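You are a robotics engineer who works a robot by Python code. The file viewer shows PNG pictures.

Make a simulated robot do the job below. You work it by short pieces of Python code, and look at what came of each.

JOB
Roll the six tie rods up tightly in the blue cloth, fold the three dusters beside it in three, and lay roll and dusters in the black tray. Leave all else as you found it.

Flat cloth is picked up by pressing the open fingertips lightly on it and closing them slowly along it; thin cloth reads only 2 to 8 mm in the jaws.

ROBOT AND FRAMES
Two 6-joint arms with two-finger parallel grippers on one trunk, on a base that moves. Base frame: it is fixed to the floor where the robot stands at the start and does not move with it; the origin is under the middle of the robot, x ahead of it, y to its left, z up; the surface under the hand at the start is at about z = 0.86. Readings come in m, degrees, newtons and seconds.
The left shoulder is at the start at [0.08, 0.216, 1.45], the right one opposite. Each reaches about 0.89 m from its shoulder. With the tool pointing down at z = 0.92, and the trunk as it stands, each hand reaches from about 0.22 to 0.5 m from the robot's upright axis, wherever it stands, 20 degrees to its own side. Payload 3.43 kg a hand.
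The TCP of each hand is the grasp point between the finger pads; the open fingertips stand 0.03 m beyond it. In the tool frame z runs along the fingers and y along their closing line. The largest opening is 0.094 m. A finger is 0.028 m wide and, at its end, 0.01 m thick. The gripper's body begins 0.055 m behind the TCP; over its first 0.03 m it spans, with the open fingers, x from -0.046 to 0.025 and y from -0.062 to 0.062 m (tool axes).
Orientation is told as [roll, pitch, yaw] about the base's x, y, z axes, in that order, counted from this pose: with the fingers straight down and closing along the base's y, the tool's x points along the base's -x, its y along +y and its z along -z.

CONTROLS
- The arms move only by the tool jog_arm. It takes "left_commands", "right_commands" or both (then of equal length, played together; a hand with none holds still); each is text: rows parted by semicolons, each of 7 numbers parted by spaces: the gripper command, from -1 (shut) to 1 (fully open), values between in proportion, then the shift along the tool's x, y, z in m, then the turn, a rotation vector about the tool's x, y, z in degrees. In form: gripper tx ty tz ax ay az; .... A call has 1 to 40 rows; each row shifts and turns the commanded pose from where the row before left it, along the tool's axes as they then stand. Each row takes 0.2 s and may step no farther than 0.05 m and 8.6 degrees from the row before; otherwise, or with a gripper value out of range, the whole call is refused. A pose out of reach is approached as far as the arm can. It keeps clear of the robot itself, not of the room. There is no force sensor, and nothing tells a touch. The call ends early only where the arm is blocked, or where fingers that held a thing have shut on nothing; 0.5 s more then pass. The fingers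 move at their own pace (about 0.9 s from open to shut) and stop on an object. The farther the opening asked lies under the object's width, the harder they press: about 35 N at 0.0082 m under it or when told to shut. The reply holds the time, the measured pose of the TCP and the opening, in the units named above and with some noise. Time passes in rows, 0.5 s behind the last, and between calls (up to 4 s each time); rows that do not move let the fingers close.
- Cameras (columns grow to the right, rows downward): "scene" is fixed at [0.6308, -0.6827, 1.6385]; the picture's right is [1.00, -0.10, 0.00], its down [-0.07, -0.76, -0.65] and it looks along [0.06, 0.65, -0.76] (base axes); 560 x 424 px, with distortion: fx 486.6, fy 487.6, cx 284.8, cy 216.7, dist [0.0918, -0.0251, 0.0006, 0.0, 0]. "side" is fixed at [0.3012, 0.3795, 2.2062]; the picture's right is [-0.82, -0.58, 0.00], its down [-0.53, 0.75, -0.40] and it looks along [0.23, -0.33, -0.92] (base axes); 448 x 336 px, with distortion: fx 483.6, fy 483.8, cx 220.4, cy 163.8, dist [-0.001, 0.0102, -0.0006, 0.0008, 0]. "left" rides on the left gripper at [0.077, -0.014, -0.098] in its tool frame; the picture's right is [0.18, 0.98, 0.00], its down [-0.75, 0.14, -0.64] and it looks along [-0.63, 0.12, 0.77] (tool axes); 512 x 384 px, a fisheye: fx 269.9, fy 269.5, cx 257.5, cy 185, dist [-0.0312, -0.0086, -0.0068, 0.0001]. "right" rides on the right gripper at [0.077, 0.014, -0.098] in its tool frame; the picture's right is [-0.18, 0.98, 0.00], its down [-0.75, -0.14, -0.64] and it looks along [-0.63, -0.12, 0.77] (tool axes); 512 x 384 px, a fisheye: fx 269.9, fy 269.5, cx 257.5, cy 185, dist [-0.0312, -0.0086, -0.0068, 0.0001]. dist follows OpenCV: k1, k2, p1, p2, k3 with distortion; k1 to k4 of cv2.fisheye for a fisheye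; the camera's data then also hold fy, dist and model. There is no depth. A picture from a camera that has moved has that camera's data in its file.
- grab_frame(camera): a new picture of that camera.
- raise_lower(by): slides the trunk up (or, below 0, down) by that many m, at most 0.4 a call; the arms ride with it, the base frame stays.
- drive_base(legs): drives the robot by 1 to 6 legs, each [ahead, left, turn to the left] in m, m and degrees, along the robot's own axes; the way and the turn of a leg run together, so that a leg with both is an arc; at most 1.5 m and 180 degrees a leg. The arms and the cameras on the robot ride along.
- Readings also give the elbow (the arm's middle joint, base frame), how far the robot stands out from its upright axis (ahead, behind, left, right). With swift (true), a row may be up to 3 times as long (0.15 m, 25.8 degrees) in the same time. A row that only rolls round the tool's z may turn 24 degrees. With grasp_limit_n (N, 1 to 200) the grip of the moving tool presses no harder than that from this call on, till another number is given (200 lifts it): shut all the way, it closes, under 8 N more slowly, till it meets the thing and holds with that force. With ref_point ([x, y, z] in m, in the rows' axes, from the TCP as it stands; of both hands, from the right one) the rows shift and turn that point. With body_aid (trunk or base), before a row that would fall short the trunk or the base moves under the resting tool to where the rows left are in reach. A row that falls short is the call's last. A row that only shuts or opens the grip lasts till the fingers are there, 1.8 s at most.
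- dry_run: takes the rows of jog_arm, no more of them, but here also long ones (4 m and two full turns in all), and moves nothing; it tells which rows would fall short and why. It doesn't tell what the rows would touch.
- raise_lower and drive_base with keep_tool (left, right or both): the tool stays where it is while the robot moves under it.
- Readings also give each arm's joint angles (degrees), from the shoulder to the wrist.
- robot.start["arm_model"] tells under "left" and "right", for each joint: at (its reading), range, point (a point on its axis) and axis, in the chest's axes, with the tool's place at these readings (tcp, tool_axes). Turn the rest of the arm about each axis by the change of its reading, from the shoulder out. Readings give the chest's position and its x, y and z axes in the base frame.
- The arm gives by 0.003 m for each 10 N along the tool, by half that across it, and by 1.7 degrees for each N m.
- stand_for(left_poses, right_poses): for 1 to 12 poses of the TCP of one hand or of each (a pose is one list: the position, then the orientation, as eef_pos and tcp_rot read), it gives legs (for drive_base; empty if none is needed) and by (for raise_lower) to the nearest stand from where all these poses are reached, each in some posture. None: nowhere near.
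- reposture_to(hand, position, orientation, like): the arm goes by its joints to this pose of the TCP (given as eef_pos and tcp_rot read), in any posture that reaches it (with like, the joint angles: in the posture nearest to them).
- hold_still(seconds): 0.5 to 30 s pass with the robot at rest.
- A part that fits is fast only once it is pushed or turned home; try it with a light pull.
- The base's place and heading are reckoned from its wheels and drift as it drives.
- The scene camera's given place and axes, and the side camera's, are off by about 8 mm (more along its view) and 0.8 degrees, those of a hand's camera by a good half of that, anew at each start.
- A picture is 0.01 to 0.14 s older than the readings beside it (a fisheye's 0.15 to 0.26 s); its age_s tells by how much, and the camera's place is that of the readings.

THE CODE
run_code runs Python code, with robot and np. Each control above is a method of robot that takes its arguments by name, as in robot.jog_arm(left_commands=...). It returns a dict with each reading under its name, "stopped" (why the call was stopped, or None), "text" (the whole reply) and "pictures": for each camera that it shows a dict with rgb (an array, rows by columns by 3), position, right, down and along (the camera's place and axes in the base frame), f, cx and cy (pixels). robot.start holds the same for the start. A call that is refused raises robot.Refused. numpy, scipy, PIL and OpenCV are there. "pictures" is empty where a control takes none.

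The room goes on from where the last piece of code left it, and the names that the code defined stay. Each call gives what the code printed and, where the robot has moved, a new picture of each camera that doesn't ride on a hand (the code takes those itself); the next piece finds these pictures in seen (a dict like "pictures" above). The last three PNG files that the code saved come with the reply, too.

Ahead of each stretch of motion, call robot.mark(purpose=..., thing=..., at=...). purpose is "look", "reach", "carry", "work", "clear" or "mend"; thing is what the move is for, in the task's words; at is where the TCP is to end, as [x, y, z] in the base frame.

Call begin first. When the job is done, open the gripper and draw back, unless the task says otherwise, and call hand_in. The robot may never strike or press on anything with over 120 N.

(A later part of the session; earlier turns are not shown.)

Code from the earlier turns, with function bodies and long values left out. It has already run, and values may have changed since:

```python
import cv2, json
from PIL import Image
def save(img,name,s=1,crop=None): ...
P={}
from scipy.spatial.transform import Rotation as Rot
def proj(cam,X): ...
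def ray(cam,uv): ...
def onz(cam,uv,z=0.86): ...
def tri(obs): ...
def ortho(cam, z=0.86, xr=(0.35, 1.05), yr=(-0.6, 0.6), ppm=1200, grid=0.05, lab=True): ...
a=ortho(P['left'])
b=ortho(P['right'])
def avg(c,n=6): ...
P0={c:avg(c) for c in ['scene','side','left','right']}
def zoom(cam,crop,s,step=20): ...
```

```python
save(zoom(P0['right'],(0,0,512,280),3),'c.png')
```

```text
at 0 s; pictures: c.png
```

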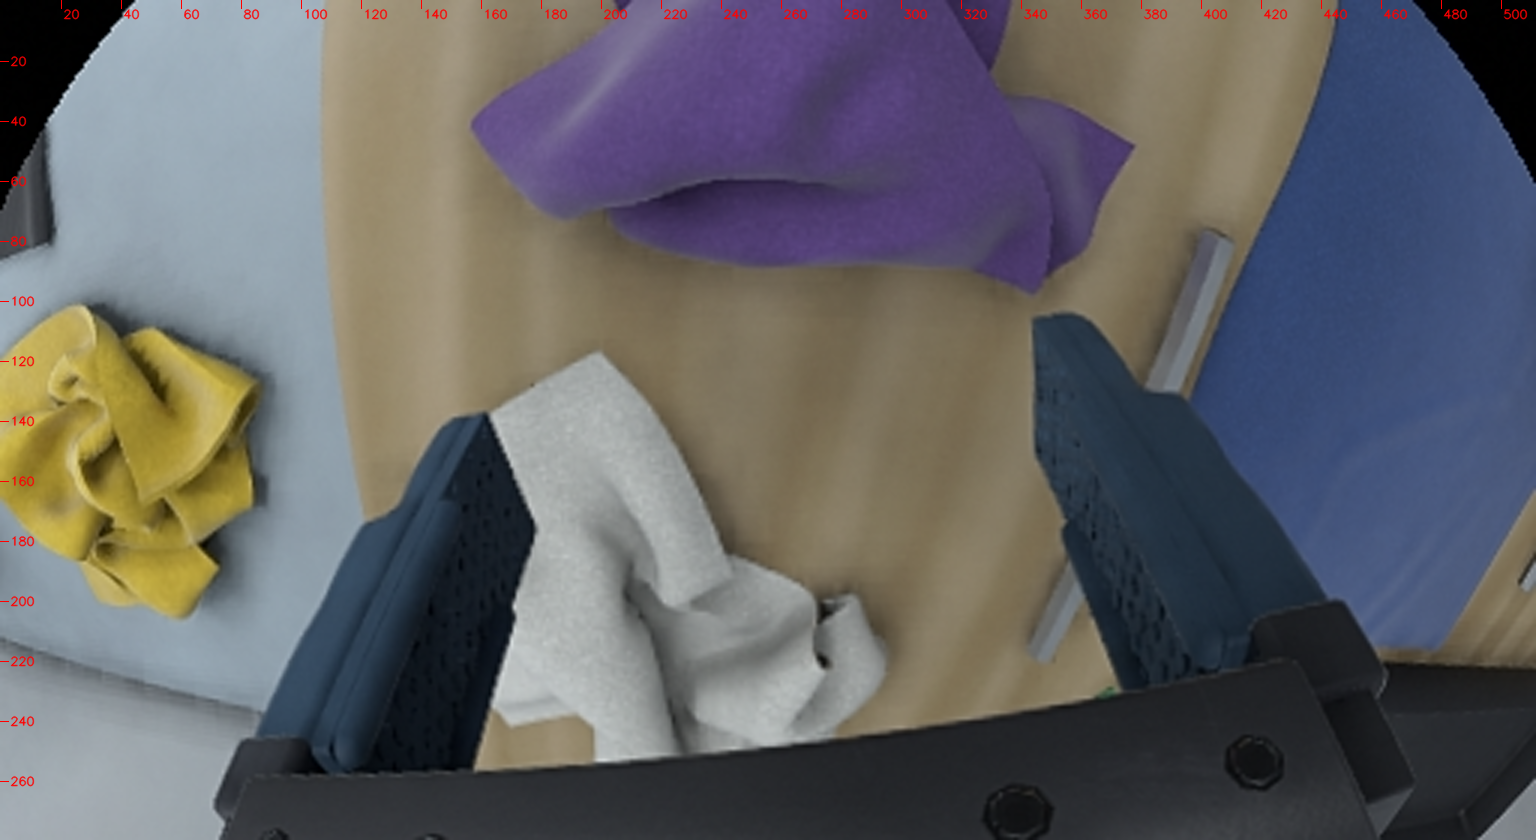

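```python
from scipy.optimize import least_squares
def Z(s,d): return {k:np.array(v,float)/s-0.5 for k,v in d.items()}
OBS={'scene':Z(3,dict(cNL=(674,437),cFL=(1070,511),cFR=(1004,809),tNL=(750,213),tNR=(270,1165),An=(801,254),Af=(1012,300),Bn=(757,411),Bf=(1002,447),Cf=(1029,836),Dl=(524,771),Dr=(430,1055),El=(1221,849),Er=(1177,1150),Fl=(1310,824),Fr=(1305,1127),w1=(769,1091),p1=(756,863),p2=(513,1061),p3=(581,874),g1=(1084,779))),
'side':Z(4,dict(cNL=(718,1034),cFL=(488,682),cFR=(797,489),cNR=(1042,810),tNR=(1392,607),tFR=(942,105),An=(368,1210),Af=(260,955),Bn=(621,994),Bf=(470,781),Cn=(952,640),Cf=(803,453),Dl=(1089,753),Dr=(1274,586),El=(696,361),Er=(903,250),Fl=(628,337),Fr=(828,215),p1=(1008,635),p2=(1222,549),p3=(1103,645),g1=(727,468))),
'left':Z(3,dict(cNL=(925,324),cNR=(215,21),cFR=(146,600),tNL=(1380,592),Bn=(917,502),Cn=(104,331),Cf=(120,617),An=(1260,643),p1=(62,268))),
'right':Z(3,dict(w1=(600,351),p1=(1135,146),Cn=(1216,238),Cf=(1040,658)))}
R0=np.diag([-1.,1,-1])
def rpy2R(rpy): return Rot.from_euler('xyz',rpy,degrees=True).as_matrix()@R0
def R2rpy(R): return Rot.from_matrix(R@R0).as_euler('xyz',degrees=True)
def adj(cam,p):
    c=dict(cam); B=np.stack([cam['right'],cam['down'],cam['along']],1)
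    c['position']=np.asarray(cam['position'])+B@p[:3]
    B2=B@Rot.from_rotvec(p[3:6]).as_matrix()
    c['right'],c['down'],c['along']=B2.T
    return c
names=sorted({k for o in OBS.values() for k in o})
dz={n:(0.0 if n[0]=='t' else 0.0015 if n[0]=='c' else 0.0055 if n[0].isupper() else 0.003) for n in names}
sz={n:(0.004 if n[0] in 'pwg' else 0.0007) for n in names}
cams=['scene','side','left','right']
X0=np.array([np.mean([onz(P0[c],OBS[c][n],0.86+dz[n]) for c in cams if n in OBS[c]],0) for n in names])
TIPS={'left':[((1,-1),(495,350)),((-1,-1),(495,475)),((1,1),(1012,433)),((-1,1),(969,541))],
      'right':[((1,-1),(488,412)),((-1,-1),(536,527)),((1,1),(1033,318)),((-1,1),(1036,455))]}
def res(v,show=False):
    out=[];zt=v[24];hw=v[25];tz=v[26];X=v[27:].reshape(-1,3)
    CC={}
    for i,c in enumerate(cams):
        p=v[6*i:6*i+6]; cc=adj(P0[c],p); CC[c]=cc
        sp,sa=(0.007,np.radians(0.6)) if i<2 else (0.003,np.radians(0.35))
        out+=list(p[:3]/sp)+list(p[3:]/sa)
        for n,uv in OBS[c].items():
            e=(proj(cc,X[names.index(n)])-uv); out+=list(e/0.6)
            if show and np.abs(e).max()>0.8: print(c,n,e.round(1))
        if c in TIPS:
            T=np.array(robot.start[c+'_eef_pos'])
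            for (sx,sy),uv in TIPS[c]:
                e=proj(cc,T+R0@np.array([sx*hw,sy*0.047,tz]))-(np.array(uv)/3-0.5); out+=list(e/1.0)
                if show: print('tip',c,e.round(1))
    for h,sy,sx,uv in [('right',-1,1,(664,984)),('right',-1,-1,(721,981)),('left',1,1,(608,416)),('left',1,-1,(648,413))]:
        T=np.array(robot.start[h+'_eef_pos'])
        e=proj(CC['scene'],T+R0@np.array([sx*hw,(-0.052 if h=='right' else 0.047),tz]))-(np.array(uv)/3-0.5); out+=list(e/3)
        if show: print('stip',h,e.round(1))
    out+=[(X[j,2]-zt-dz[n])/sz[n] for j,n in enumerate(names)]
    out+=[(zt-0.86)/0.006,(hw-0.014)/0.002,(tz-0.03)/0.001]
    return np.array(out)
s=least_squares(res,np.r_[np.zeros(24),0.86,0.014,0.03,X0.ravel()],loss='soft_l1',x_scale=0.01)
res(s.x,True)
print('zt,hw,tz',s.x[24:27])
CAL={c:s.x[6*i:6*i+6].copy() for i,c in enumerate(cams)}
for c in cams: print(c,(CAL[c][:3]*1000).round(1),np.degrees(CAL[c][3:]).round(2))
PT={n:s.x[27:].reshape(-1,3)[j] for j,n in enumerate(names)}
d=PT['tNL']-PT['tNR']; TH=np.arctan2(-d[0],d[1]); print('table angle',np.degrees(TH))
RT=Rot.from_euler('z',TH).as_matrix()
for n in names: print(n,PT[n].round(4),(RT.T@PT[n]).round(4))
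```

```text
scene Cf [0.8 0.4]
scene p1 [-23.8 -12.4]
side tNR [ 0.2 -1.5]
side Dr [-0.8  1.1]
tip left [0.3 0.4]
tip left [ 0.7 -0.4]
tip left [-0.2 -0.6]
tip left [-0.7  0.1]
tip right [-0.4 -0.4]
tip right [0.2 0.5]
tip right [0.1 0.4]
tip right [-0.2 -0.4]
stip right [ 1.4 -2.1]
stip right [ 0.2 -2.8]
stip left [  0.4 -32.1]
stip left [ -0.6 -31.8]
zt,hw,tz [0.85703699 0.01331306 0.0293802 ]
scene [ 0.4 -3.7 -9.2] [-0.62 -0.4   0.09]
side [-0.   1.   7.9] [-0.49  0.05  0.15]
left [ 4.8 -2.8  1.4] [-0.31 -0.04  0.1 ]
right [ 0.5  0.3 11.4] [ 0.18  0.12 -0.18]
table angle -19.06635000199787
Af [0.8597 0.3504 0.8626] [0.6981 0.612  0.8626]
An [0.6824 0.4378 0.8624] [0.5019 0.6366 0.8624]
Bf [0.822  0.1655 0.8626] [0.7228 0.4249 0.8626]
Bn [0.6326 0.2258 0.8628] [0.5241 0.4201 0.8628]
Cf [ 0.7835 -0.195   0.8631] [0.8043 0.0717 0.8631]
Cn [ 0.5962 -0.132   0.8622] [0.6066 0.07   0.8622]
Dl [ 0.4622 -0.1122  0.8627] [0.4735 0.0449 0.8627]
Dr [ 0.4206 -0.3038  0.8628] [ 0.4968 -0.1497  0.8628]
El [ 0.9001 -0.2141  0.8626] [0.9207 0.0917 0.8626]
Er [ 0.827  -0.3969  0.8626] [ 0.9112 -0.105   0.8626]
Fl [ 0.9599 -0.2009  0.8625] [0.9729 0.1237 0.8625]
Fr [ 0.8986 -0.3902  0.8625] [ 0.9768 -0.0753  0.8625]
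cFL [0.8634 0.0952 0.8584] [0.7849 0.372  0.8584]
cFR [ 0.7699 -0.1689  0.8582] [0.7828 0.0919 0.8582]
cNL [0.5624 0.209  0.8584] [0.4633 0.3813 0.8584]
cNR [ 0.468  -0.0576  0.8585] [0.4612 0.0985 0.8585]
g1 [ 0.8256 -0.152   0.8597] [0.8299 0.126  0.8597]
p1 [ 0.5651 -0.1615  0.8578] [0.5869 0.032  0.8578]
p2 [ 0.4676 -0.312   0.8634] [ 0.5439 -0.1422  0.8634]
p3 [ 0.5009 -0.1927  0.8612] [ 0.5364 -0.0185  0.8612]
tFR [ 0.8866 -0.5418  0.857 ] [ 1.0149 -0.2224  0.857 ]
tNL [0.6394 0.5122 0.857 ] [0.437 0.693 0.857]
tNR [ 0.3405 -0.3527  0.8568] [ 0.437  -0.2221  0.8568]
w1 [ 0.6096 -0.343   0.8605] [ 0.6882 -0.1251  0.8605]
at 0 s; pictures: none, as the robot has not moved
```

```python
del OBS['scene']['p1']
def res(v,show=False):
    out=[];zt=v[24];hw=v[25];tz=v[26];X=v[27:].reshape(-1,3)
    CC={}
    for i,c in enumerate(cams):
        p=v[6*i:6*i+6]; cc=adj(P0[c],p); CC[c]=cc
        sp,sa=(np.array([.005,.005,.012]),np.radians(0.55)) if i<2 else (np.array([.003,.003,.007]),np.radians(0.3))
        out+=list(p[:3]/sp)+list(p[3:]/sa)
        for n,uv in OBS[c].items():
            e=(proj(cc,X[names.index(n)])-uv); out+=list(e/0.5)
            if show and np.abs(e).max()>0.8: print(c,n,e.round(1))
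        if c in TIPS:
            T=np.array(robot.start[c+'_eef_pos'])
            for (sx,sy),uv in TIPS[c]:
                e=proj(cc,T+R0@np.array([sx*hw,sy*0.047,tz]))-(np.array(uv)/3-0.5); out+=list(e/1.0)
                if show: print('tip',c,e.round(1))
    for h,sy,sx,uv in [('right',-1,1,(664,984)),('right',-1,-1,(721,981)),('left',-1,1,(608,416)),('left',-1,-1,(648,413))]:
        T=np.array(robot.start[h+'_eef_pos'])
        e=proj(CC['scene'],T+R0@np.array([sx*hw,-0.055,tz]))-(np.array(uv)/3-0.5); out+=list(e/1)
        if show: print('stip',h,e.round(1))
    out+=[(X[j,2]-zt-dz[n])/sz[n] for j,n in enumerate(names)]
    out+=[(zt-0.86)/0.006,(hw-0.014)/0.002,(tz-0.03)/0.001]
    return np.array(out)
s=least_squares(res,s.x,loss='soft_l1',x_scale=0.01)
res(s.x,True)
print('zt,hw,tz',s.x[24:27], 'sd zt',np.sqrt(np.linalg.inv(s.jac.T@s.jac)[24,24]))
CAL={c:s.x[6*i:6*i+6].copy() for i,c in enumerate(cams)}
for c in cams: print(c,(CAL[c][:3]*1000).round(1),np.degrees(CAL[c][3:]).round(2))
PT={n:s.x[27:].reshape(-1,3)[j] for j,n in enumerate(names)}
d=PT['tNL']-PT['tNR']; TH=np.arctan2(-d[0],d[1]); print('table angle',np.degrees(TH))
RT=Rot.from_euler('z',TH).as_matrix()
for n in names: print(n,PT[n].round(4),(RT.T@PT[n]).round(4))
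C0={c:adj(P0[c],CAL[c]) for c in cams}
def T_(X): return (RT.T@X).round(3)
X,e=tri([(C0['scene'],np.array([283,1212])/3-.5),(C0['side'],np.array([1326,1096])/4-.5)]);print('stay anchor',X.round(3),e)
print('leg foot R',T_(onz(C0['side'],np.array([1180,905])/4-.5,0)),'other table leg',T_(onz(C0['side'],np.array([1322,990])/4-.5,0)))
print('leg foot L',T_(onz(C0['left'],np.array([978,178])/3-.5,0)))
print('platform',[T_(onz(C0['left'],np.array(p)/3-.5,0.08)) for p in [(1098,270),(1262,0),(1215,415),(1412,105)]])
for nm,a,b in [('tray NR rim',(1078,560),(567,572)),('tray FR rim',(1380,606),(430,390))]:
    X,e=tri([(C0['scene'],np.array(a)/3-.5),(C0['side'],np.array(b)/4-.5)]);print(nm,T_(X),e)
X,e=tri([(C0['scene'],np.array((1146,238))/3-.5),(C0['side'],np.array((110,878))/4-.5)]);print('tray NL',T_(X),e)
for z in (0.70,0.75,0.8): print('other table corner',z,T_(onz(C0['side'],np.array([1553,797])/4-.5,z)))
```

```text
side tNR [ 0.2 -1.7]
side Dr [-0.8  1. ]
tip left [0.4 0.3]
tip left [ 0.8 -0.4]
tip left [-0.2 -0.6]
tip left [-0.8  0.1]
tip right [-0.5 -0.4]
tip right [0.2 0.7]
tip right [-0.1  0.3]
tip right [-0.4 -0.5]
stip right [ 0.9 -0.5]
stip right [-0.2 -1.1]
stip left [-0.2 -1.1]
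stip left [-0.4 -0.9]
zt,hw,tz [0.85692303 0.01335318 0.02970809] sd zt 0.0015430224291627364
scene [ 1.2 -3.2 -8.9] [-0.61 -0.42 -0.  ]
side [0.3 1.2 8.7] [-0.47  0.03  0.09]
left [ 4.9 -2.9  1.4] [-0.29 -0.06  0.06]
right [ 0.1  0.2 11.6] [ 0.23  0.28 -0.08]
table angle -18.96836228582293
Af [0.8594 0.3504 0.8625] [0.6988 0.6107 0.8625]
An [0.682  0.4374 0.8622] [0.5027 0.6354 0.8622]
Bf [0.8219 0.1654 0.8625] [0.7235 0.4236 0.8625]
Bn [0.6324 0.2256 0.8627] [0.5247 0.4189 0.8627]
Cf [ 0.7835 -0.1947  0.8632] [0.8043 0.0705 0.8632]
Cn [ 0.5962 -0.1317  0.8622] [0.6066 0.0692 0.8622]
Dl [ 0.4627 -0.1128  0.8626] [0.4742 0.0437 0.8626]
Dr [ 0.4215 -0.3045  0.8628] [ 0.4976 -0.151   0.8628]
El [ 0.9006 -0.2139  0.8625] [0.9212 0.0904 0.8625]
Er [ 0.8277 -0.3968  0.8625] [ 0.9118 -0.1062  0.8625]
Fl [ 0.9603 -0.2007  0.8624] [0.9734 0.1224 0.8624]
Fr [ 0.8994 -0.39    0.8624] [ 0.9773 -0.0765  0.8624]
cFL [0.8634 0.0952 0.8582] [0.7856 0.3707 0.8582]
cFR [ 0.7703 -0.169   0.8579] [0.7834 0.0906 0.8579]
cNL [0.5623 0.2088 0.8582] [0.4638 0.3803 0.8582]
cNR [ 0.468  -0.0578  0.8584] [0.4614 0.0975 0.8584]
g1 [ 0.826  -0.152   0.8594] [0.8305 0.1248 0.8594]
p1 [ 0.5645 -0.161   0.8589] [0.5862 0.0313 0.8589]
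p2 [ 0.4684 -0.3126  0.8632] [ 0.5446 -0.1434  0.8632]
p3 [ 0.5015 -0.1932  0.8608] [ 0.5371 -0.0197  0.8608]
tFR [ 0.8873 -0.5415  0.8569] [ 1.0151 -0.2237  0.8569]
tNL [0.6389 0.5117 0.8569] [0.4379 0.6915 0.8569]
tNR [ 0.3415 -0.3536  0.8566] [ 0.4379 -0.2234  0.8566]
w1 [ 0.61   -0.3428  0.8591] [ 0.6884 -0.1259  0.8591]
stay anchor [ 0.15  -0.158  0.283] [0.0008851897016458868, 0.0008851897016458445]
leg foot R [ 0.465 -0.192  0.   ] other table leg [ 0.291 -0.26   0.   ]
leg foot L [0.467 0.652 0.   ]
platform [array([0.47 , 0.847, 0.08 ]), array([-0.034,  0.801,  0.08 ]), array([0.535, 1.188, 0.08 ]), array([-0.139,  1.123,  0.08 ])]
tray NR rim [0.803 0.28  0.902] [0.0025862493356977843, 0.0025862493356978386]
tray FR rim [1.003 0.283 0.9  ] [0.0010661989710354855, 0.0010661989710352541]
tray NL [0.798 0.666 0.9  ] [0.004710178168562664, 0.00471017816856292]
other table corner 0.7 [ 0.261 -0.29   0.7  ]
other table corner 0.75 [ 0.257 -0.265  0.75 ]
other table corner 0.8 [ 0.254 -0.24   0.8  ]
at 0 s; pictures: none, as the robot has not moved
```

```python
AM=robot.start['arm_model']
JI=[0,1,3,4,5,6]
def _rot(a,t):
    x,y,z=a;c=np.cos(t);s=np.sin(t);C=1-c
    return np.array([[c+x*x*C,x*y*C-z*s,x*z*C+y*s],[y*x*C+z*s,c+y*y*C,y*z*C-x*s],[z*x*C-y*s,z*y*C+x*s,c+z*z*C]])
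MD={}
for h in ('left','right'):
    m=AM[h]; ax=np.array(m['axis'])[JI]; ax/=np.linalg.norm(ax,axis=1,keepdims=True)
    MD[h]=dict(at=np.array(m['at'])[JI],rg=np.array(m['range'])[JI],pt=np.array(m['point'])[JI],ax=ax,tcp=np.array(m['tcp']),R=np.array(m['tool_axes']).T)
def fk(h,q):
    m=MD[h];R=np.eye(3);t=np.zeros(3);pts=[];axs=[]
    for i in range(6):
        p=R@m['pt'][i]+t;a=R@m['ax'][i];pts.append(p);axs.append(a)
        Q=_rot(a,np.radians(q[i]-m['at'][i]));R=Q@R;t=Q@(t-p)+p
    return R@m['tcp']+t,R@m['R'],np.array(pts),np.array(axs)
def ik(h,p,R,q0=None,it=60):
    m=MD[h];q=np.array(m['at'] if q0 is None else q0,float)
    for k in range(it):
        P_,Rr,pts,axs=fk(h,q)
        e=np.r_[p-P_,0.3*Rot.from_matrix(R@Rr.T).as_rotvec()]
        if np.linalg.norm(e)<1e-4: break
        J=np.vstack([np.cross(axs,P_-pts).T,0.3*axs.T])
        dq=J.T@np.linalg.solve(J@J.T+1e-4*np.eye(6),e)
        mx=np.abs(dq).max()
        if mx>0.3: dq*=0.3/mx
        q=q+np.degrees(dq); q[2]=max(q[2],2)
    ok=np.linalg.norm(e)<1e-3
    marg=np.minimum(q-m['rg'][:,0],m['rg'][:,1]-q)
    return q,ok,marg
def Rz(a): return Rot.from_euler('z',a,degrees=True).as_matrix()
def Ry(a): return Rot.from_euler('y',a,degrees=True).as_matrix()
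def Rx(a): return Rot.from_euler('x',a,degrees=True).as_matrix()
for cz in (1.509,1.45,1.38,1.30):
  for tilt in (-30,0,20,40):
    s_=''
    for x in np.arange(0.1,0.95,0.025):
        q,ok,mg=ik('left',np.array([x,0.15,0.89-cz]),Ry(-tilt)@R0)
        s_+=('#' if ok and mg.min()>0 else str(int(np.argmin(mg))+1) if ok else '.')
    print(cz,'%4d'%tilt,s_)
print('x from 0.1 step .025')
print('column',onz(C0['scene'],np.array([97,1040])/3-.5,0.3),onz(C0['scene'],np.array([60,1140])/3-.5,0.3))
for uv in [(1326,1096),(1790,1008),(1790,1074)]: print(ray(C0['side'],np.array(uv)/4-.5))
# stay direction from two views
def plane(c,a,b,s): 
    n=np.cross(ray(C0[c],np.array(a)/s-.5),ray(C0[c],np.array(b)/s-.5)); return n/np.linalg.norm(n)
for sa in [(0,960),(0,1033)]:
  for sb in [(1790,1008),(1790,1074)]:
    d=np.cross(plane('scene',(283,1212),sa,3),plane('side',(1326,1096),sb,4)); d/=d[2]; print(sa,sb,d.round(3),(np.array([.15,-.158,.283])+d*0.57).round(3))
```

```text
1.509  -30 ################..................
1.509    0 #####################.............
1.509   20 11######################..........
1.509   40 1111#####################.........
1.45  -30 ##5555555555555###................
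1.45    0 #######################...........
1.45   20 11#######################.........
1.45   40 1111#######################.......
1.38  -30 5555555555555555555#..............
1.38    0 ########################..........
1.38   20 11#########################.......
1.38   40 1111#########################.....
1.3  -30 555555555555555555555.............
1.3    0 33335555555555555555######........
1.3   20 13333333####################......
1.3   40 1111333#######################....
x from 0.1 step .025
column [-0.04669921  0.02167213  0.3       ] [-0.05515663 -0.07468365  0.3       ]
[-0.07693552 -0.26866659 -0.96015581]
[-0.2257257  -0.40590099 -0.88560279]
[-0.24052519 -0.38093056 -0.89277071]
(0, 960) (1790, 1008) [-0.141  0.054  1.   ] [ 0.07  -0.127  0.853]
(0, 960) (1790, 1074) [-0.173  0.083  1.   ] [ 0.051 -0.111  0.853]
(0, 1033) (1790, 1008) [-0.2   -0.006  1.   ] [ 0.036 -0.161  0.853]
(0, 1033) (1790, 1074) [-0.247  0.026  1.   ] [ 0.009 -0.143  0.853]
at 0 s; pictures: none, as the robot has not moved
```

```python
print('wall/floor side',[T_(onz(C0['side'],np.array(p)/4-.5,0.0)) for p in [(0,1045),(100,985)]])
print('wall/floor scene',[T_(onz(C0['scene'],np.array(p)/3-.5,0.0)) for p in [(1283,240),(1295,110)]])
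for nm,a,b in [('green wall corner',(1392,798),(563,292)),('green wall 2',(1372,648),(455,362))]:
    X,e=tri([(C0['scene'],np.array(a)/3-.5),(C0['side'],np.array(b)/4-.5)]);print(nm,T_(X),e)
print('other table far edge',[T_(onz(C0['side'],np.array(p)/4-.5,0.75)) for p in [(975,130),(1185,0)]])
def rel_row(p0,Ra,p1,Rb,g):
    return '%.4f '%g+' '.join('%.5f'%x for x in Ra.T@(p1-p0))+' '+' '.join('%.4f'%x for x in Rot.from_matrix(Ra.T@Rb).as_rotvec(degrees=True))
def dry1(h,p,R):
    p0=np.array(robot.start[h+'_eef_pos'])
    r=robot.dry_run(**{h+'_commands':rel_row(p0,R0,np.array(p),R,1)})
    return r['text']
for p,R in [((0.19,0.12,0.887),Rz(-90)@R0),((0.22,0.12,0.887),Rz(-90)@R0),((0.30,0.07,0.9),Ry(-35)@Rz(-90)@R0),((0.30,0.07,0.9),Ry(30)@Rz(-90)@R0),((0.64,0.2,0.887),Rz(-90)@R0),((0.70,0.2,0.887),Rz(-90)@R0)]:
    print(p,dry1('left',p,R)); print(ik('left',np.array(p)-[0,0,1.45],R)[0].round(0))
```

```text
wall/floor side [array([1.126, 1.001, 0.   ]), array([1.121, 0.877, 0.   ])]
wall/floor scene [array([1.03, 2.06, 0.  ]), array([1.025, 2.52 , 0.   ])]
green wall corner [1.023 0.145 0.88 ] [0.005968087586498903, 0.0059680875864986035]
green wall 2 [1.006 0.252 0.897] [0.006583593145037796, 0.006583593145037637]
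other table far edge [array([ 1.042, -0.285,  0.75 ]), array([ 1.046, -0.538,  0.75 ])]
(0.19, 0.12, 0.887) every row is in reach
[-41. -34. 124.   0. -90. -49.]
(0.22, 0.12, 0.887) every row is in reach
[-34. -30. 122.   0. -92. -56.]
(0.3, 0.07, 0.9) every row is in reach
[-55. -28. 117. -30. -69. -29.]
(0.3, 0.07, 0.9) left hand would fall short: row 1 (row 1: joint 5 at its end (1 is at the shoulder); short by 0.246 m and 83.0 degrees; the last pose is in reach with the trunk moved by 0.05 m; with body_aid the robot looks for a place from which the rows are in reach)
[ -24.   -0.   95.   14. -122.  -61.]
(0.64, 0.2, 0.887) every row is in reach
[ -2.  39.  39.  -0. -78. -88.]
(0.7, 0.2, 0.887) left hand would fall short: row 1 (row 1: the arm is stretched; short by 0.033 m and 14.0 degrees; the last pose is in reach with the trunk moved by -0.1 m; with body_aid the robot looks for a place from which the rows are in reach)
[ -1.  51.  19.  -0. -69. -89.]
at 0 s; pictures: scene, side
```

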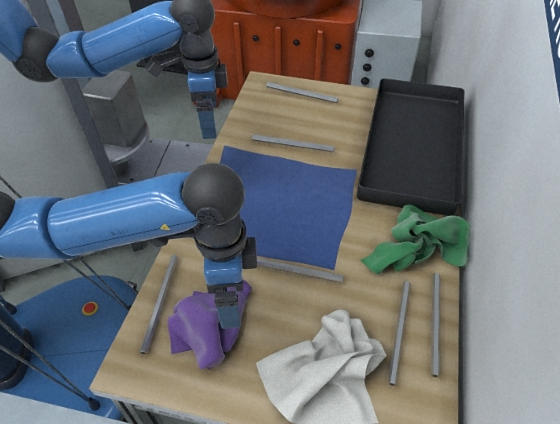

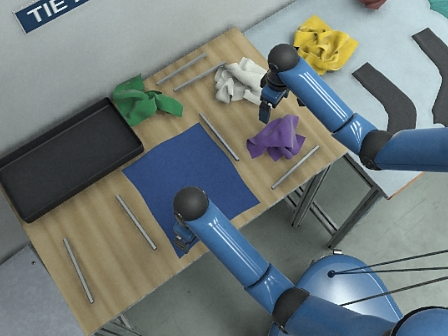

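```python
out=[(1080,1340),(1090,1290),(1190,1120),(1230,1070),(1280,1030),(1350,1002),(1420,1030),(1480,1080),(1540,1160),(1610,1265)]
for z in (0.1,0.2):
    print(z,[tuple(onz(C0['side'],np.array(p)/4-.5,z)[:2].round(3)) for p in out])
O=np.array([onz(C0['side'],np.array(p)/4-.5,0.12)[:2] for p in out]); O=np.vstack([O,O*[1,-1]])
legs_=np.array([[0.465,-0.192],[0.291,-0.26],[0.467,0.652]])
def R2(a): return np.array([[np.cos(a),-np.sin(a)],[np.sin(a),np.cos(a)]])
def Vm(f): return np.eye(2) if abs(f)<1e-9 else np.array([[np.sin(f),-(1-np.cos(f))],[1-np.cos(f),np.sin(f)]])/f
def leg_to(a,b):
    f=b[2]-a[2]; w=np.linalg.solve(Vm(f),R2(-a[2])@(np.array(b[:2])-a[:2])); return [float(w[0]),float(w[1]),float(np.degrees(f))]
def sim(a,L):
    for t in np.linspace(0,1,9):
        f=np.radians(L[2])*t; p=np.array(a[:2])+R2(a[2])@Vm(f)@(np.array(L[:2])*t); W=p+O@R2(a[2]+f).T
        print(p.round(3),[round(float(np.linalg.norm(W-l,axis=1).min()),3) for l in legs_])
a=np.array([0,0,-TH]); b=np.array([0.26,0.235,0])
L=leg_to(a,b);print(L);sim(a,L)
```

```text
0.1 [(np.float64(0.216), np.float64(0.151)), (np.float64(0.234), np.float64(0.104)), (np.float64(0.24), np.float64(-0.104)), (np.float64(0.233), np.float64(-0.174)), (np.float64(0.211), np.float64(-0.243)), (np.float64(0.164), np.float64(-0.314)), (np.float64(0.086), np.float64(-0.33)), (np.float64(0.007), np.float64(-0.32)), (np.float64(-0.085), np.float64(-0.282)), (np.float64(-0.194), np.float64(-0.228))]
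0.2 [(np.float64(0.22), np.float64(0.162)), (np.float64(0.237), np.float64(0.117)), (np.float64(0.243), np.float64(-0.081)), (np.float64(0.236), np.float64(-0.148)), (np.float64(0.215), np.float64(-0.213)), (np.float64(0.171), np.float64(-0.281)), (np.float64(0.097), np.float64(-0.297)), (np.float64(0.021), np.float64(-0.287)), (np.float64(-0.067), np.float64(-0.25)), (np.float64(-0.17), np.float64(-0.199))]
[0.29652055724766063, 0.1898118678336284, -18.96836228582293]
[0. 0.] [0.191, 0.042, 0.497]
[0.028 0.034] [0.177, 0.05, 0.449]
[0.057 0.067] [0.165, 0.07, 0.401]
[0.088 0.098] [0.154, 0.078, 0.355]
[0.12  0.128] [0.139, 0.089, 0.304]
[0.154 0.157] [0.127, 0.107, 0.253]
[0.188 0.185] [0.121, 0.13, 0.203]
[0.223 0.211] [0.121, 0.155, 0.157]
[0.26  0.235] [0.126, 0.181, 0.118]
at 0 s; pictures: none, as the robot has not moved
```

```python
robot.mark(purpose='reach',thing='tie rods',at=[float(x) for x in RT@np.array([0.62,0.42,0.89])])
r=robot.drive_base(legs=[L])
print(r['text'])
LAST=r
P1={c:avg(c) for c in cams}
save(zoom(P1['left'],(0,0,512,280),3),'a.png')
save(zoom(P1['right'],(0,0,512,280),3),'b.png')
```

```text
time: 3.7
left_eef_pos: [0.891, 0.1038, 1.0151]
left_tcp_rot: [0.0, 0.0, -18.9]
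left_width: 0.0939
left_joint angles: [-8.3, 20.7, 0.0, 93.4, 0.0, -114.1, 8.2]
left_elbow: [0.62, 0.243, 1.124]
right_eef_pos: [0.786, -0.3136, 1.0118]
right_tcp_rot: [0.0, 0.0, -18.9]
right_width: 0.0939
right_joint angles: [7.4, 26.1, 0.0, 84.3, 0.0, -110.4, -7.4]
right_elbow: [0.508, -0.176, 1.141]
trunk travel left (down, up): [-0.781, 0.059]
robot x, y, heading: [0.3312, 0.1408, -18.9]
stands out: [0.62, 0.38, 0.35, 0.38]
chest position: [0.3291, 0.1392, 1.4498]
chest axes: [[0.9461, -0.3239, 0.0005], [0.3239, 0.9461, 0.0005], [-0.0006, -0.0004, 1.0]]
at 4 s; pictures: scene, side, a.png, b.png
```

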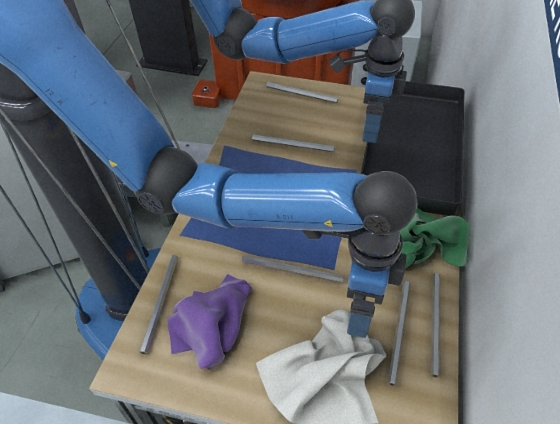

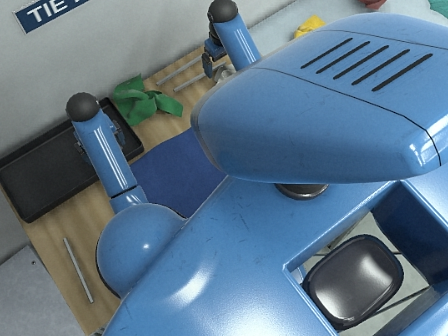

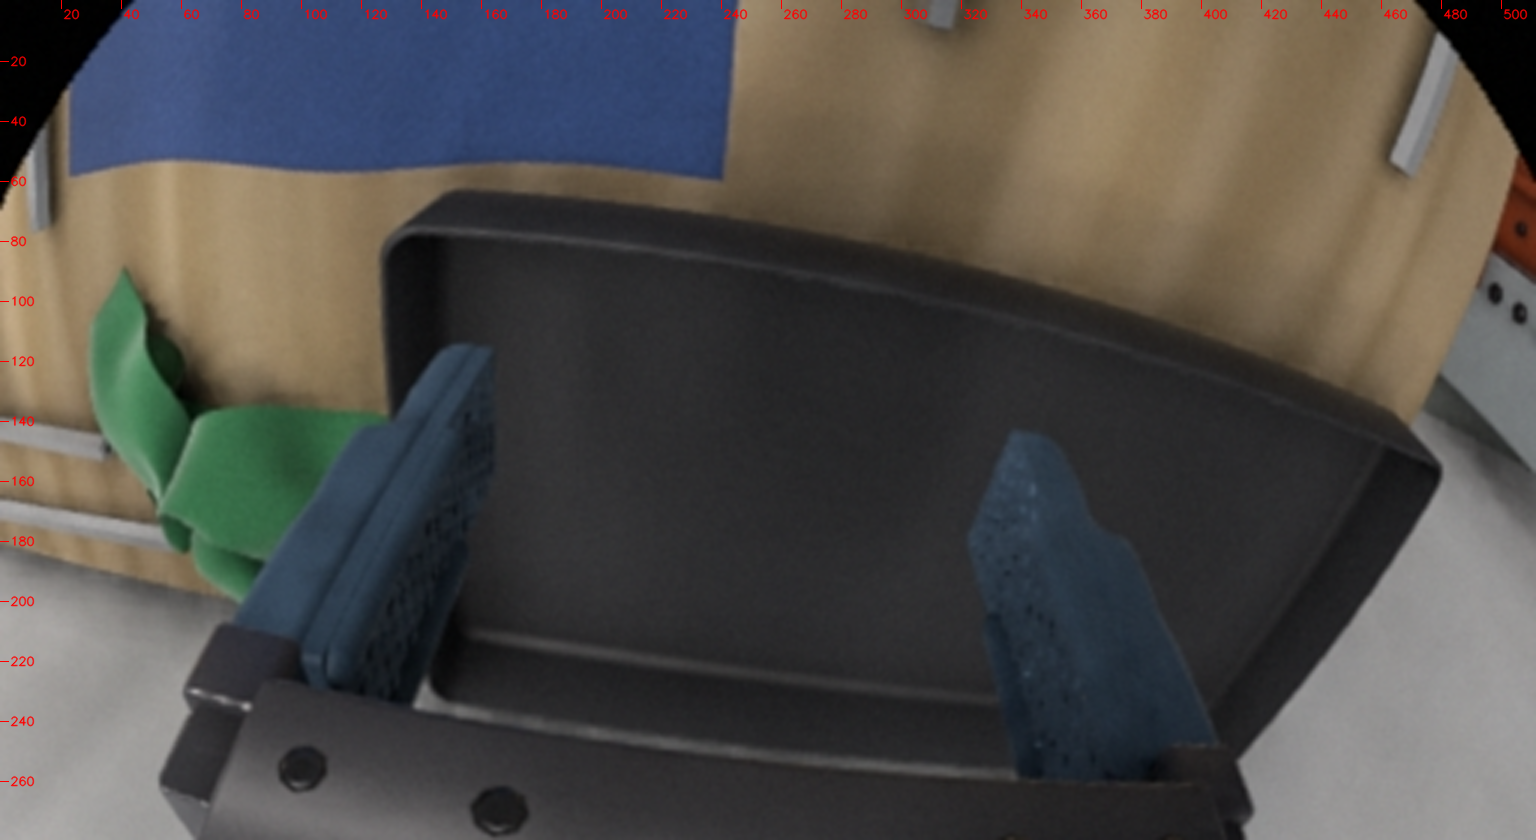

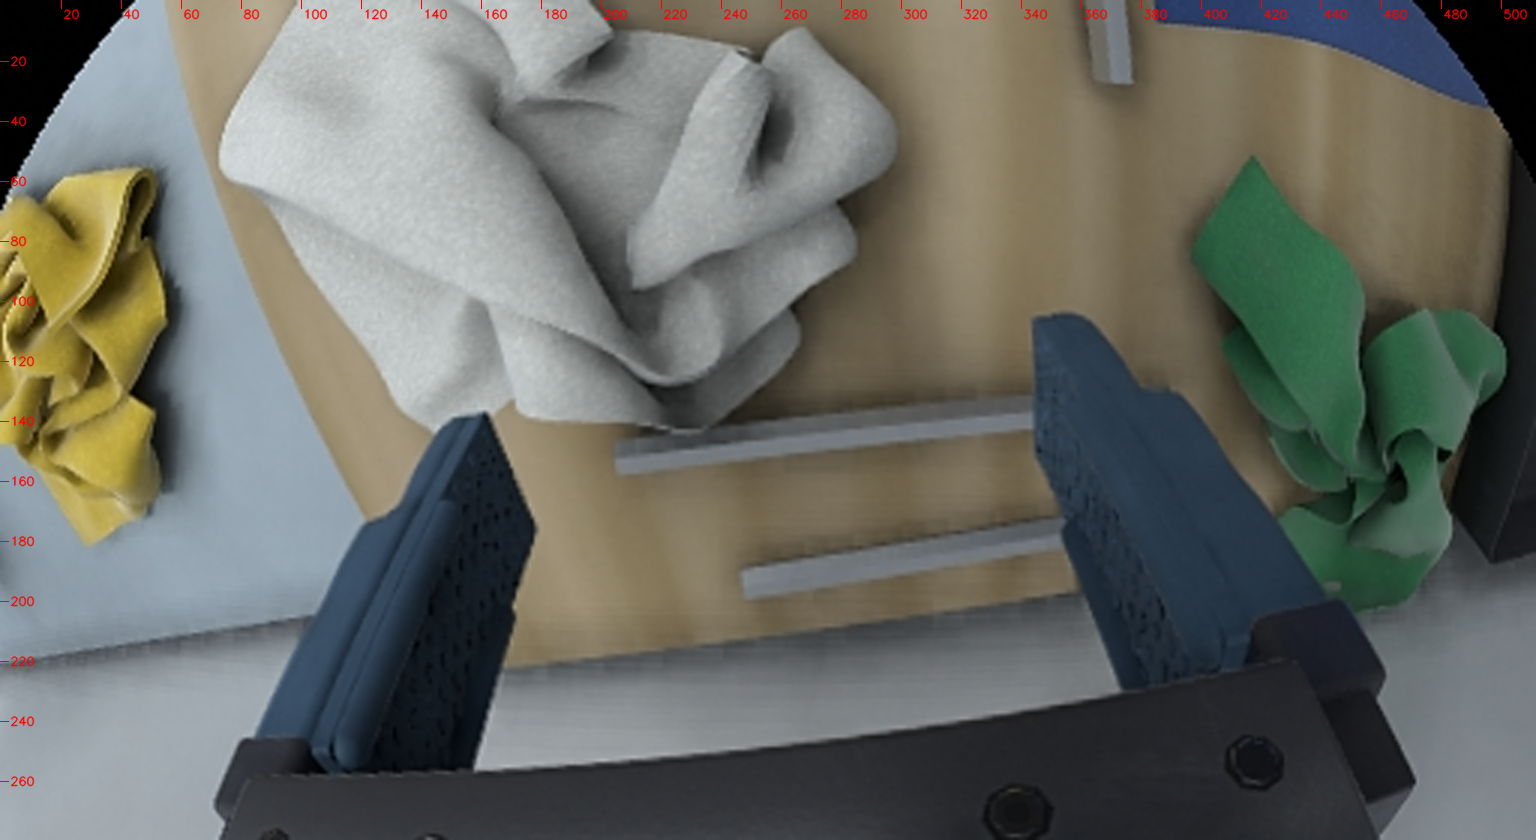

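```python
O1={'left':Z(3,dict(cFL=(723,179),cFR=(70,177),Bf=(942,22),Af=(1403,163),Cf=(39,225),g1=(125,266),El=(106,448))),
    'right':Z(3,dict(Cf=(1114,80),g1=(1253,155),Er=(617,457),Fr=(743,584)))}
A_=[];B_=[]
for c in O1:
    cc=adj(P1[c],CAL[c])
    for n,uv in O1[c].items():
        X=onz(cc,uv,PT[n][2]); print(c,n,T_(X),((RT.T@(X-PT[n]))*1000).round(1)); A_.append(X[:2]);B_.append((RT.T@PT[n])[:2])
A_=np.array(A_);B_=np.array(B_)
f=lambda v:(A_@R2(v[2]).T+v[:2]-B_).ravel()
s2=least_squares(f,[0,0,-TH]); print(s2.x,np.degrees(s2.x[2]+TH),(f(s2.x)*1000).round(1))
for c in ('left','right'): print({k:P1[c][k] for k in ('position','right','down','along')})
```

```text
left cFL [0.791 0.374 0.858] [5.1 2.9 0. ]
left cFR [0.788 0.09  0.858] [ 4.5 -0.7  0. ]
left Bf [0.725 0.427 0.863] [1.9 3.8 0. ]
left Af [0.7   0.615 0.862] [1.5 4.3 0. ]
left Cf [0.807 0.067 0.863] [ 2.3 -3.4  0. ]
left g1 [0.832 0.127 0.859] [1.9 2.  0. ]
left El [0.926 0.088 0.862] [ 4.8 -2.1  0. ]
right Cf [0.807 0.071 0.863] [2.6 0.6 0. ]
right g1 [0.832 0.125 0.859] [ 1.5 -0.   0. ]
right Er [ 0.915 -0.108  0.862] [ 3.7 -1.8  0. ]
right Fr [ 0.982 -0.076  0.862] [4.8 0.3 0. ]
[-0.00311918 -0.00065495  0.33121125] 0.008644323509613881 [ 2.   2.4  1.4 -1.2 -1.2  3.3 -1.7  3.7 -0.9 -4.  -1.3  1.5  1.7 -2.6
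 -0.5  0.1 -1.7 -0.6  0.6 -2.3  1.7 -0.2]
{'position': array([0.814 , 0.1151, 1.1128]), 'right': array([0.1455, 0.9894, 0.0021]), 'down': array([ 0.7596, -0.113 ,  0.6405]), 'along': array([ 0.634 , -0.0916, -0.7679])}
{'position': array([ 0.7187, -0.2745,  1.1099]), 'right': array([0.4929, 0.8701, 0.001 ]), 'down': array([ 0.6684, -0.3794,  0.6399]), 'along': array([ 0.5571, -0.3147, -0.7685])}
at 4 s; pictures: none, as the robot has not moved
```

```python
save(zoom(P1['scene'],(300,60,460,360),5),'a.png')
def shiftcam(c,dr):
    c=dict(c);R=Rot.from_euler('z',dr[2]).as_matrix();b=np.array([0.33,0.14,0])
    c['position']=R@(c['position']-b)+b+[dr[0],dr[1],0]
    for k in ('right','down','along'): c[k]=R@c[k]
    return c
def res2(v,show=False):
    out=list(res(v[:-3],show)); dr=v[-3:]; X=v[27:-3].reshape(-1,3)
    for i,c in ((2,'left'),(3,'right')):
        cc=shiftcam(adj(P1[c],v[6*i:6*i+6]),dr)
        for n,uv in O1[c].items():
            e=proj(cc,X[names.index(n)])-uv; out+=list(e/0.6)
            if show: print('2nd',c,n,e.round(1))
    out+=list(dr/[0.008,0.008,0.01])
    return np.array(out)
s3=least_squares(res2,np.r_[s.x,0,0,0],loss='soft_l1',x_scale=0.01)
res2(s3.x,True)
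print('zt',s3.x[24:27],'drift',s3.x[-3:])
CAL={c:s3.x[6*i:6*i+6].copy() for i,c in enumerate(cams)}
for c in cams: print(c,(CAL[c][:3]*1000).round(1),np.degrees(CAL[c][3:]).round(2))
PT={n:s3.x[27:-3].reshape(-1,3)[j] for j,n in enumerate(names)}
TP={n:RT.T@PT[n] for n in names}
for n in names: print(n,TP[n].round(4))
for n,a,b in [('A','An','Af'),('B','Bn','Bf'),('C','Cn','Cf'),('D','Dr','Dl'),('E','Er','El'),('F','Fr','Fl')]:
    d=TP[b]-TP[a]; print(n,((TP[a]+TP[b])/2).round(4),np.linalg.norm(d).round(4),np.degrees(np.arctan2(d[1],d[0])).round(1))
```

```text
side tNR [ 0.2 -1.9]
side Dr [-0.7  0.8]
tip left [0.5 0.5]
tip left [ 0.9 -0.2]
tip left [-0.2 -0.5]
tip left [-0.8  0.1]
tip right [-0.6 -0.1]
tip right [0.2 0.9]
tip right [-0.1 -0. ]
tip right [-0.4 -0.7]
stip right [ 0.9 -0.9]
stip right [-0.2 -1.5]
stip left [-0.2 -0.7]
stip left [-0.4 -0.5]
2nd left cFL [-0.1 -0.6]
2nd left cFR [-0.1 -0.5]
2nd left Bf [-0.3  0.1]
2nd left Af [-0.3  0.2]
2nd left Cf [0.8 0.2]
2nd left g1 [-0.1  0. ]
2nd left El [ 0.4 -0.3]
2nd right Cf [-0.1 -0.1]
2nd right g1 [0.1 0.4]
2nd right Er [0.5 0. ]
2nd right Fr [-0.2 -0.2]
zt [0.85746657 0.01338299 0.0297233 ] drift [-2.34405534e-03  1.87273836e-05  1.89015109e-04]
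scene [ -0.1  -3.5 -13. ] [-0.6  -0.29 -0.07]
side [0.2 1.4 3.1] [-0.45  0.01  0.1 ]
left [ 4.7 -3.8  1.2] [-0.63 -0.02  0.08]
right [-0.2 -0.  11.6] [0.13 0.35 0.11]
Af [0.6992 0.6132 0.8631]
An [0.5035 0.6373 0.8627]
Bf [0.724  0.4265 0.863 ]
Bn [0.5253 0.4196 0.8632]
Cf [0.805  0.0706 0.864 ]
Cn [0.607  0.0698 0.8626]
Dl [0.4745 0.0435 0.8631]
Dr [ 0.4979 -0.1519  0.8633]
El [0.9232 0.0901 0.8634]
Er [ 0.9132 -0.1076  0.8632]
Fl [0.9755 0.1228 0.863 ]
Fr [ 0.9795 -0.0768  0.863 ]
cFL [0.7883 0.3729 0.8587]
cFR [0.7853 0.0907 0.8584]
cNL [0.4643 0.3807 0.8587]
cNR [0.4616 0.0986 0.8589]
g1 [0.8311 0.1255 0.8585]
p1 [0.5866 0.0319 0.8589]
p2 [ 0.5449 -0.1442  0.8633]
p3 [ 0.5374 -0.02    0.8609]
tFR [ 1.0173 -0.2246  0.8575]
tNL [0.4385 0.6933 0.8575]
tNR [ 0.4382 -0.2246  0.8571]
w1 [ 0.689  -0.1259  0.8577]
A [0.6013 0.6252 0.8629] 0.1972 -7.0
B [0.6246 0.423  0.8631] 0.1988 2.0
C [0.706  0.0702 0.8633] 0.198 0.2
D [ 0.4862 -0.0542  0.8632] 0.1969 96.8
E [ 0.9182 -0.0087  0.8633] 0.198 87.1
F [0.9775 0.023  0.863 ] 0.1997 91.1
at 4 s; pictures: a.png
```

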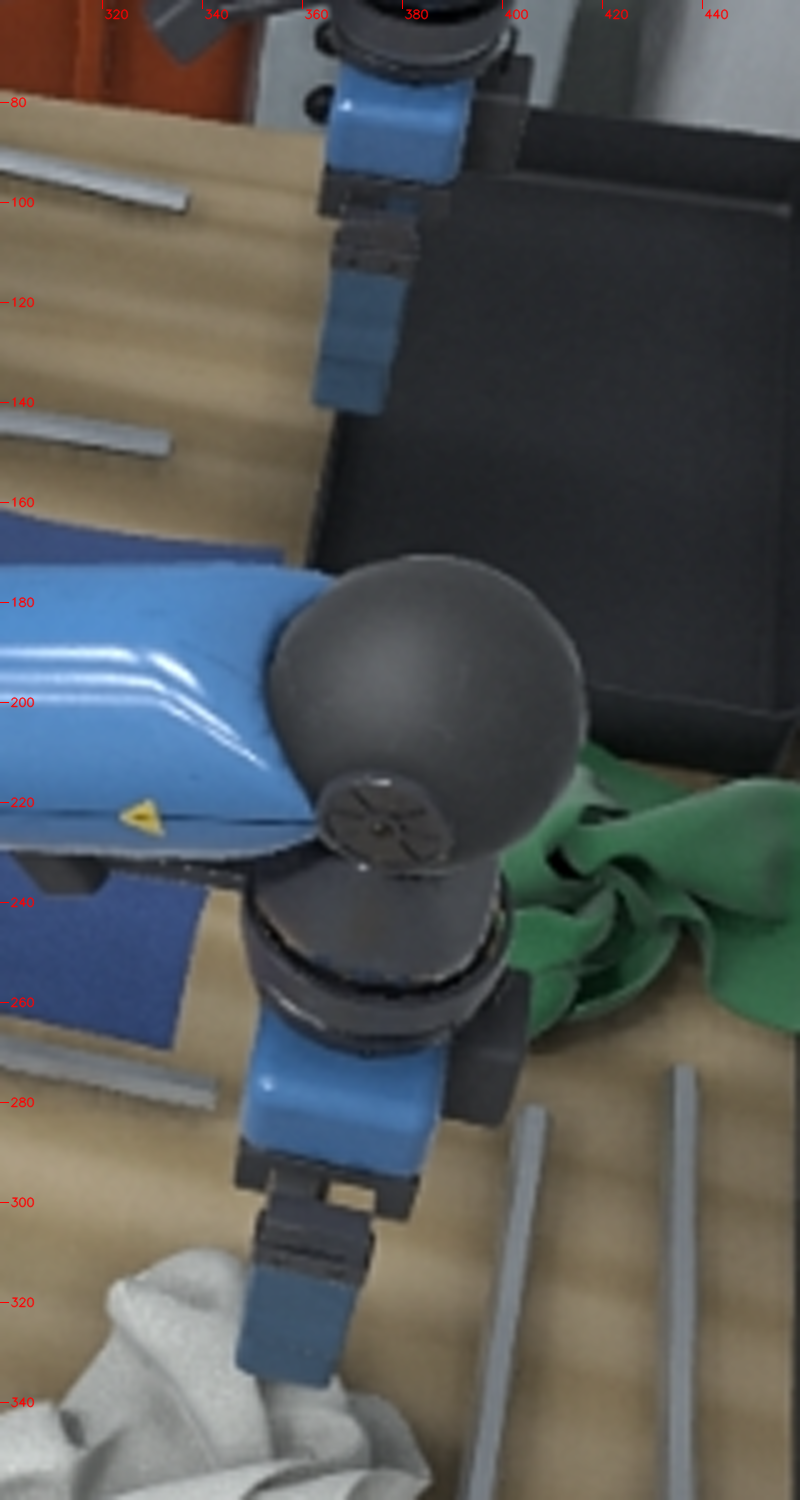

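```python
ZT=0.8575
# odometry frame -> bench frame (u ahead, v left)
dr=s3.x[-3:]; _R=Rot.from_euler('z',dr[2]).as_matrix(); _b=np.array([0.33,0.14,0])
W={'R':RT.T@_R,'t':RT.T@(_b-_R@_b+[dr[0],dr[1],0])}
def toT(p): return W['R']@np.asarray(p,float)+W['t']
def toB(p): return W['R'].T@(np.asarray(p,float)-W['t'])
def meas(h,r=None):
    r=r or LAST; return toT(r[h+'_eef_pos']),W['R']@rpy2R(r[h+'_tcp_rot'])
def chest(r=None):
    r=r or LAST; return toT(r['chest position']),W['R']@np.array(r['chest axes']).T
def camT(c,p):
    p=adj(p,CAL[c])
    if c in ('left','right'): R,t=W['R'],W['t']
    else: R,t=RT.T,np.zeros(3)
    p['position']=R@p['position']+t
    for k in ('right','down','along'): p[k]=R@p[k]
    return p
def snap(c,n=4): return camT(c,avg(c,n))
def ori(yaw,fwd=0,side=0): return Rx(side)@Ry(-fwd)@Rz(yaw)@R0   # fwd>0: fingers point ahead; side>0: fingers point left
def gw(w): return float(np.clip(w/0.047-1,-1,1))
CMD={h:[*meas(h),0.094] for h in ('left','right')}
def sync(h):
    CMD[h][0],CMD[h][1]=meas(h)
def slerp(A,B,t): return A@Rot.from_rotvec(t*Rot.from_matrix(A.T@B).as_rotvec()).as_matrix()
def ang(A,B): return np.degrees(Rot.from_matrix(A.T@B).magnitude())
def wp(p,R=None,w=None,v=0.04,r=0.03,a=7.5): return dict(p=np.array(p,float),R=R,w=w,v=v,r=r,a=a)
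def path(h,wps,start=None,n=None,ease=True):
    p,R,w=start or CMD[h]; N=[dict(p=p,R=R,w=w)]
    for x in wps:
        x=dict(x)
        if x['R'] is None: x['R']=N[-1]['R']
        if x['w'] is None: x['w']=N[-1]['w']
        N.append(x)
    D=[]  # dense samples (p,R,w,v,a)
    ln=[np.linalg.norm(N[i+1]['p']-N[i]['p']) for i in range(len(N)-1)]
    def at(i,t): return (N[i]['p']*(1-t)+N[i+1]['p']*t,slerp(N[i]['R'],N[i+1]['R'],t),N[i]['w']*(1-t)+N[i+1]['w']*t,N[i+1]['v'],N[i+1]['a'])
    t0=0
    for i in range(len(N)-1):
        last=i==len(N)-2
        rr=0 if last else min(N[i+1]['r'],0.5*ln[i],0.5*ln[i+1])
        t1=1-rr/ln[i] if ln[i]>1e-9 else 1
        for t in np.linspace(t0,t1,25): D.append(at(i,t))
        t0=0
        if rr>1e-6:
            t0=rr/ln[i+1]; A=at(i,t1);B=at(i,1);C=at(i+1,t0)
            for t in np.linspace(0,1,14)[1:-1]:
                D.append(((1-t)**2*A[0]+2*t*(1-t)*B[0]+t*t*C[0],slerp(slerp(A[1],B[1],t),slerp(B[1],C[1],t),t),(1-t)**2*A[2]+2*t*(1-t)*B[2]+t*t*C[2],A[3]*(1-t)+C[3]*t,A[4]*(1-t)+C[4]*t))
    c=np.r_[0,np.cumsum([max(np.linalg.norm(b[0]-a[0])/b[3],ang(a[1],b[1])/b[4],abs(b[2]-a[2])/0.03,1e-9) for a,b in zip(D,D[1:])])]
    m=max(1,int(np.ceil(c[-1]+(1 if ease and c[-1]>2 else 0))))
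    if n: m=max(m,n)
    sp=np.ones(m)
    if ease and m>3: sp[0]=sp[-1]=0.5
    ts=np.cumsum(sp)/sp.sum()*c[-1]; out=[]
    for t in ts:
        j=min(max(np.searchsorted(c,t)-1,0),len(D)-2); f=np.clip((t-c[j])/(c[j+1]-c[j]),0,1);a,b=D[j],D[j+1]
        out.append([a[0]*(1-f)+b[0]*f,slerp(a[1],b[1],f),a[2]*(1-f)+b[2]*f])
    out[-1]=[N[-1]['p'].copy(),N[-1]['R'],N[-1]['w']]
    return out
def hold(x,n=1,w=None): return [[x[0],x[1],x[2] if w is None else w] for _ in range(n)]
def txt(st,rows):
    o=[];a=st
    for b in rows: o.append(rel_row(a[0],a[1],b[0],b[1],gw(b[2])));a=b
    return ';'.join(o)
def qnow(h): return np.array(LAST[h+'_joint angles'])[JI]
def segd(a,b,c,d):
    t=np.linspace(0,1,12)[:,None];A=a+(b-a)*t;B=c+(d-c)*t
    return np.linalg.norm(A[:,None]-B[None],axis=2).min()
def check(L=None,R=None,dz=0,q0=None,show=True):
    cp,cR=chest();cp=cp+[0,0,dz];geo={};n=max(len(L or []),len(R or []));res_={}
    for h,rows in (('left',L),('right',R)):
        q=(q0 or {}).get(h,qnow(h));rows=list(rows or [CMD[h]]);rows=rows+[rows[-1]]*(n-len(rows));g=[];mm=np.full(6,999.);bad=[];st=0
        for i,(p,Rm,w) in enumerate(rows):
            q2,ok,mg=ik(h,cR.T@(p-cp),cR.T@Rm,q); st=max(st,np.abs(q2-q).max() if i else 0);q=q2;mm=np.minimum(mm,mg)
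            if not ok or mg.min()<0: bad.append(i)
            pts=fk(h,q)[2]@cR.T+cp
            g.append([(pts[2],pts[4],0.052),(pts[4],p-0.14*Rm[:,2],0.045),(p+Rm@[-0.01,-0.03,-0.09],p+Rm@[-0.01,0.03,-0.09],0.04),(p+Rm@[0.03,0,-0.14],p+Rm@[0.085,0,-0.11],0.02),(p-0.05*Rm[:,2],p+0.02*Rm[:,2],0.02)])
        geo[h]=g;res_[h]=q
        if show: print(h,'n',n,'margins',mm.round(0),'bad',bad,'maxstep %.0f'%st,'q end',q.round(0))
    cl=[min(segd(a[0],a[1],b[0],b[1])-a[2]-b[2] for a in gl for b in gr) for gl,gr in zip(geo['left'],geo['right'])]
    if show: print('arm clearance %.3f at row %d'%(min(cl),int(np.argmin(cl))))
    return res_
def pad(L,R):
    n=max(len(L or []),len(R or []))
    return [None if not x else list(x)+hold(x[-1],n-len(x)) for x in (L,R)]
def dry(L=None,R=None):
    L,R=pad(L,R); kw={h+'_commands':txt(CMD[h],x[:40]) for h,x in (('left',L),('right',R)) if x}
    t=robot.dry_run(**kw)['text']; print('dry:',t); return t.strip()=='every row is in reach'
def state():
    for h in ('left','right'):
        p,R=meas(h); print(h,p.round(4),'rpy',R2rpy(R).round(1),'w',LAST[h+'_width'],'err mm',((p-CMD[h][0])*1000).round(1),'deg %.1f'%ang(R,CMD[h][1]),'q',qnow(h).round(0))
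    print('t',LAST['time'],'chest',chest()[0].round(3))
def run(L=None,R=None,show=True,**kw):
    global LAST
    L,R=pad(L,R);n=len(L or R)
    for i in range(0,n,40):
        k={h+'_commands':txt(CMD[h],x[i:i+40]) for h,x in (('left',L),('right',R)) if x}
        LAST=robot.jog_arm(**k,**kw)
        for h,x in (('left',L),('right',R)):
            if x: CMD[h]=list(x[i:i+40][-1])
        if LAST['stopped']:
            print('STOPPED',LAST['stopped']);print(LAST['text']);state();raise RuntimeError('stopped')
    extra=[l for l in LAST['text'].split('\n') if not l.startswith(('time','left_','right_','trunk travel','robot x','stands out','chest '))]
    if extra: print('\n'.join(extra))
    if show: state()
def trunk(by,**kw):
    global LAST
    LAST=robot.raise_lower(by=by,**kw)
    if LAST['stopped']: print(LAST['text'])
    for h in CMD:
        if kw.get('keep_tool') not in (h,'both'): CMD[h][0]=CMD[h][0]+[0,0,by]
    state()
def mark(purpose,thing,p): robot.mark(purpose=purpose,thing=thing,at=[float(x) for x in toB(p)])
def topv(cam,z=ZT,xr=(0.4,1.05),yr=(-0.25,0.72),ppm=1400,grid=0.05): return ortho(cam,z,xr,yr,ppm,grid)
state()
ROD={n:((TP[a]+TP[b])/2,np.degrees(np.arctan2(*(TP[b]-TP[a])[1::-1]))) for n,a,b in [('A','An','Af'),('B','Bn','Bf'),('C','Cn','Cf'),('D','Dr','Dl'),('E','Er','El'),('F','Fr','Fl')]}
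Lp=path('left',[wp([*ROD['B'][0][:2],1.005],ori(ROD['B'][1],3),0.04)])
Rp=path('right',[wp([*ROD['E'][0][:2],1.012],ori(ROD['E'][1]),0.04)])
Lp=path('left',[wp([*ROD['B'][0][:2],1.005],ori(ROD['B'][1]),0.04)],n=len(Rp))
check(Lp,Rp);dry(Lp,Rp)
save(topv(camT('right',P1['right']),ZT+0.006,(0.75,1.05),(-0.25,0.25),2500),'a.png')
```

```text
left [0.8066 0.3871 1.0151] rpy [0.  0.  0.1] w 0.0939 err mm [0. 0. 0.] deg 0.0 q [  -8.   21.   93.    0. -114.    8.]
right [ 0.8431 -0.0417  1.0118] rpy [0.  0.  0.1] w 0.0939 err mm [0. 0. 0.] deg 0.0 q [   7.   26.   84.    0. -110.   -7.]
t 3.7 chest [0.264 0.238 1.45 ]
left n 13 margins [ 99.  58.  20. 164.  -5. 163.] bad [1, 2, 3, 4, 5, 6, 7, 8, 9, 10, 11, 12] maxstep 3 q end [  -6.   -8.  127.    0. -119.    8.]
right n 13 margins [100.  85.  60. 164.   5.  82.] bad [] maxstep 7 q end [   3.   39.   62.   -0. -101.  -90.]
arm clearance 0.291 at row 0
dry: left hand would fall short: row 3, 4, 5, 7, 9, 12 (row 3: joint 5 at its end (1 is at the shoulder); short by 0.016 m and 0.0 degrees; the last pose is in reach with the trunk moved by 0.05 m; with body_aid the robot looks for a place from which the rows are in reach)
at 4 s; pictures: scene, side, a.png
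```

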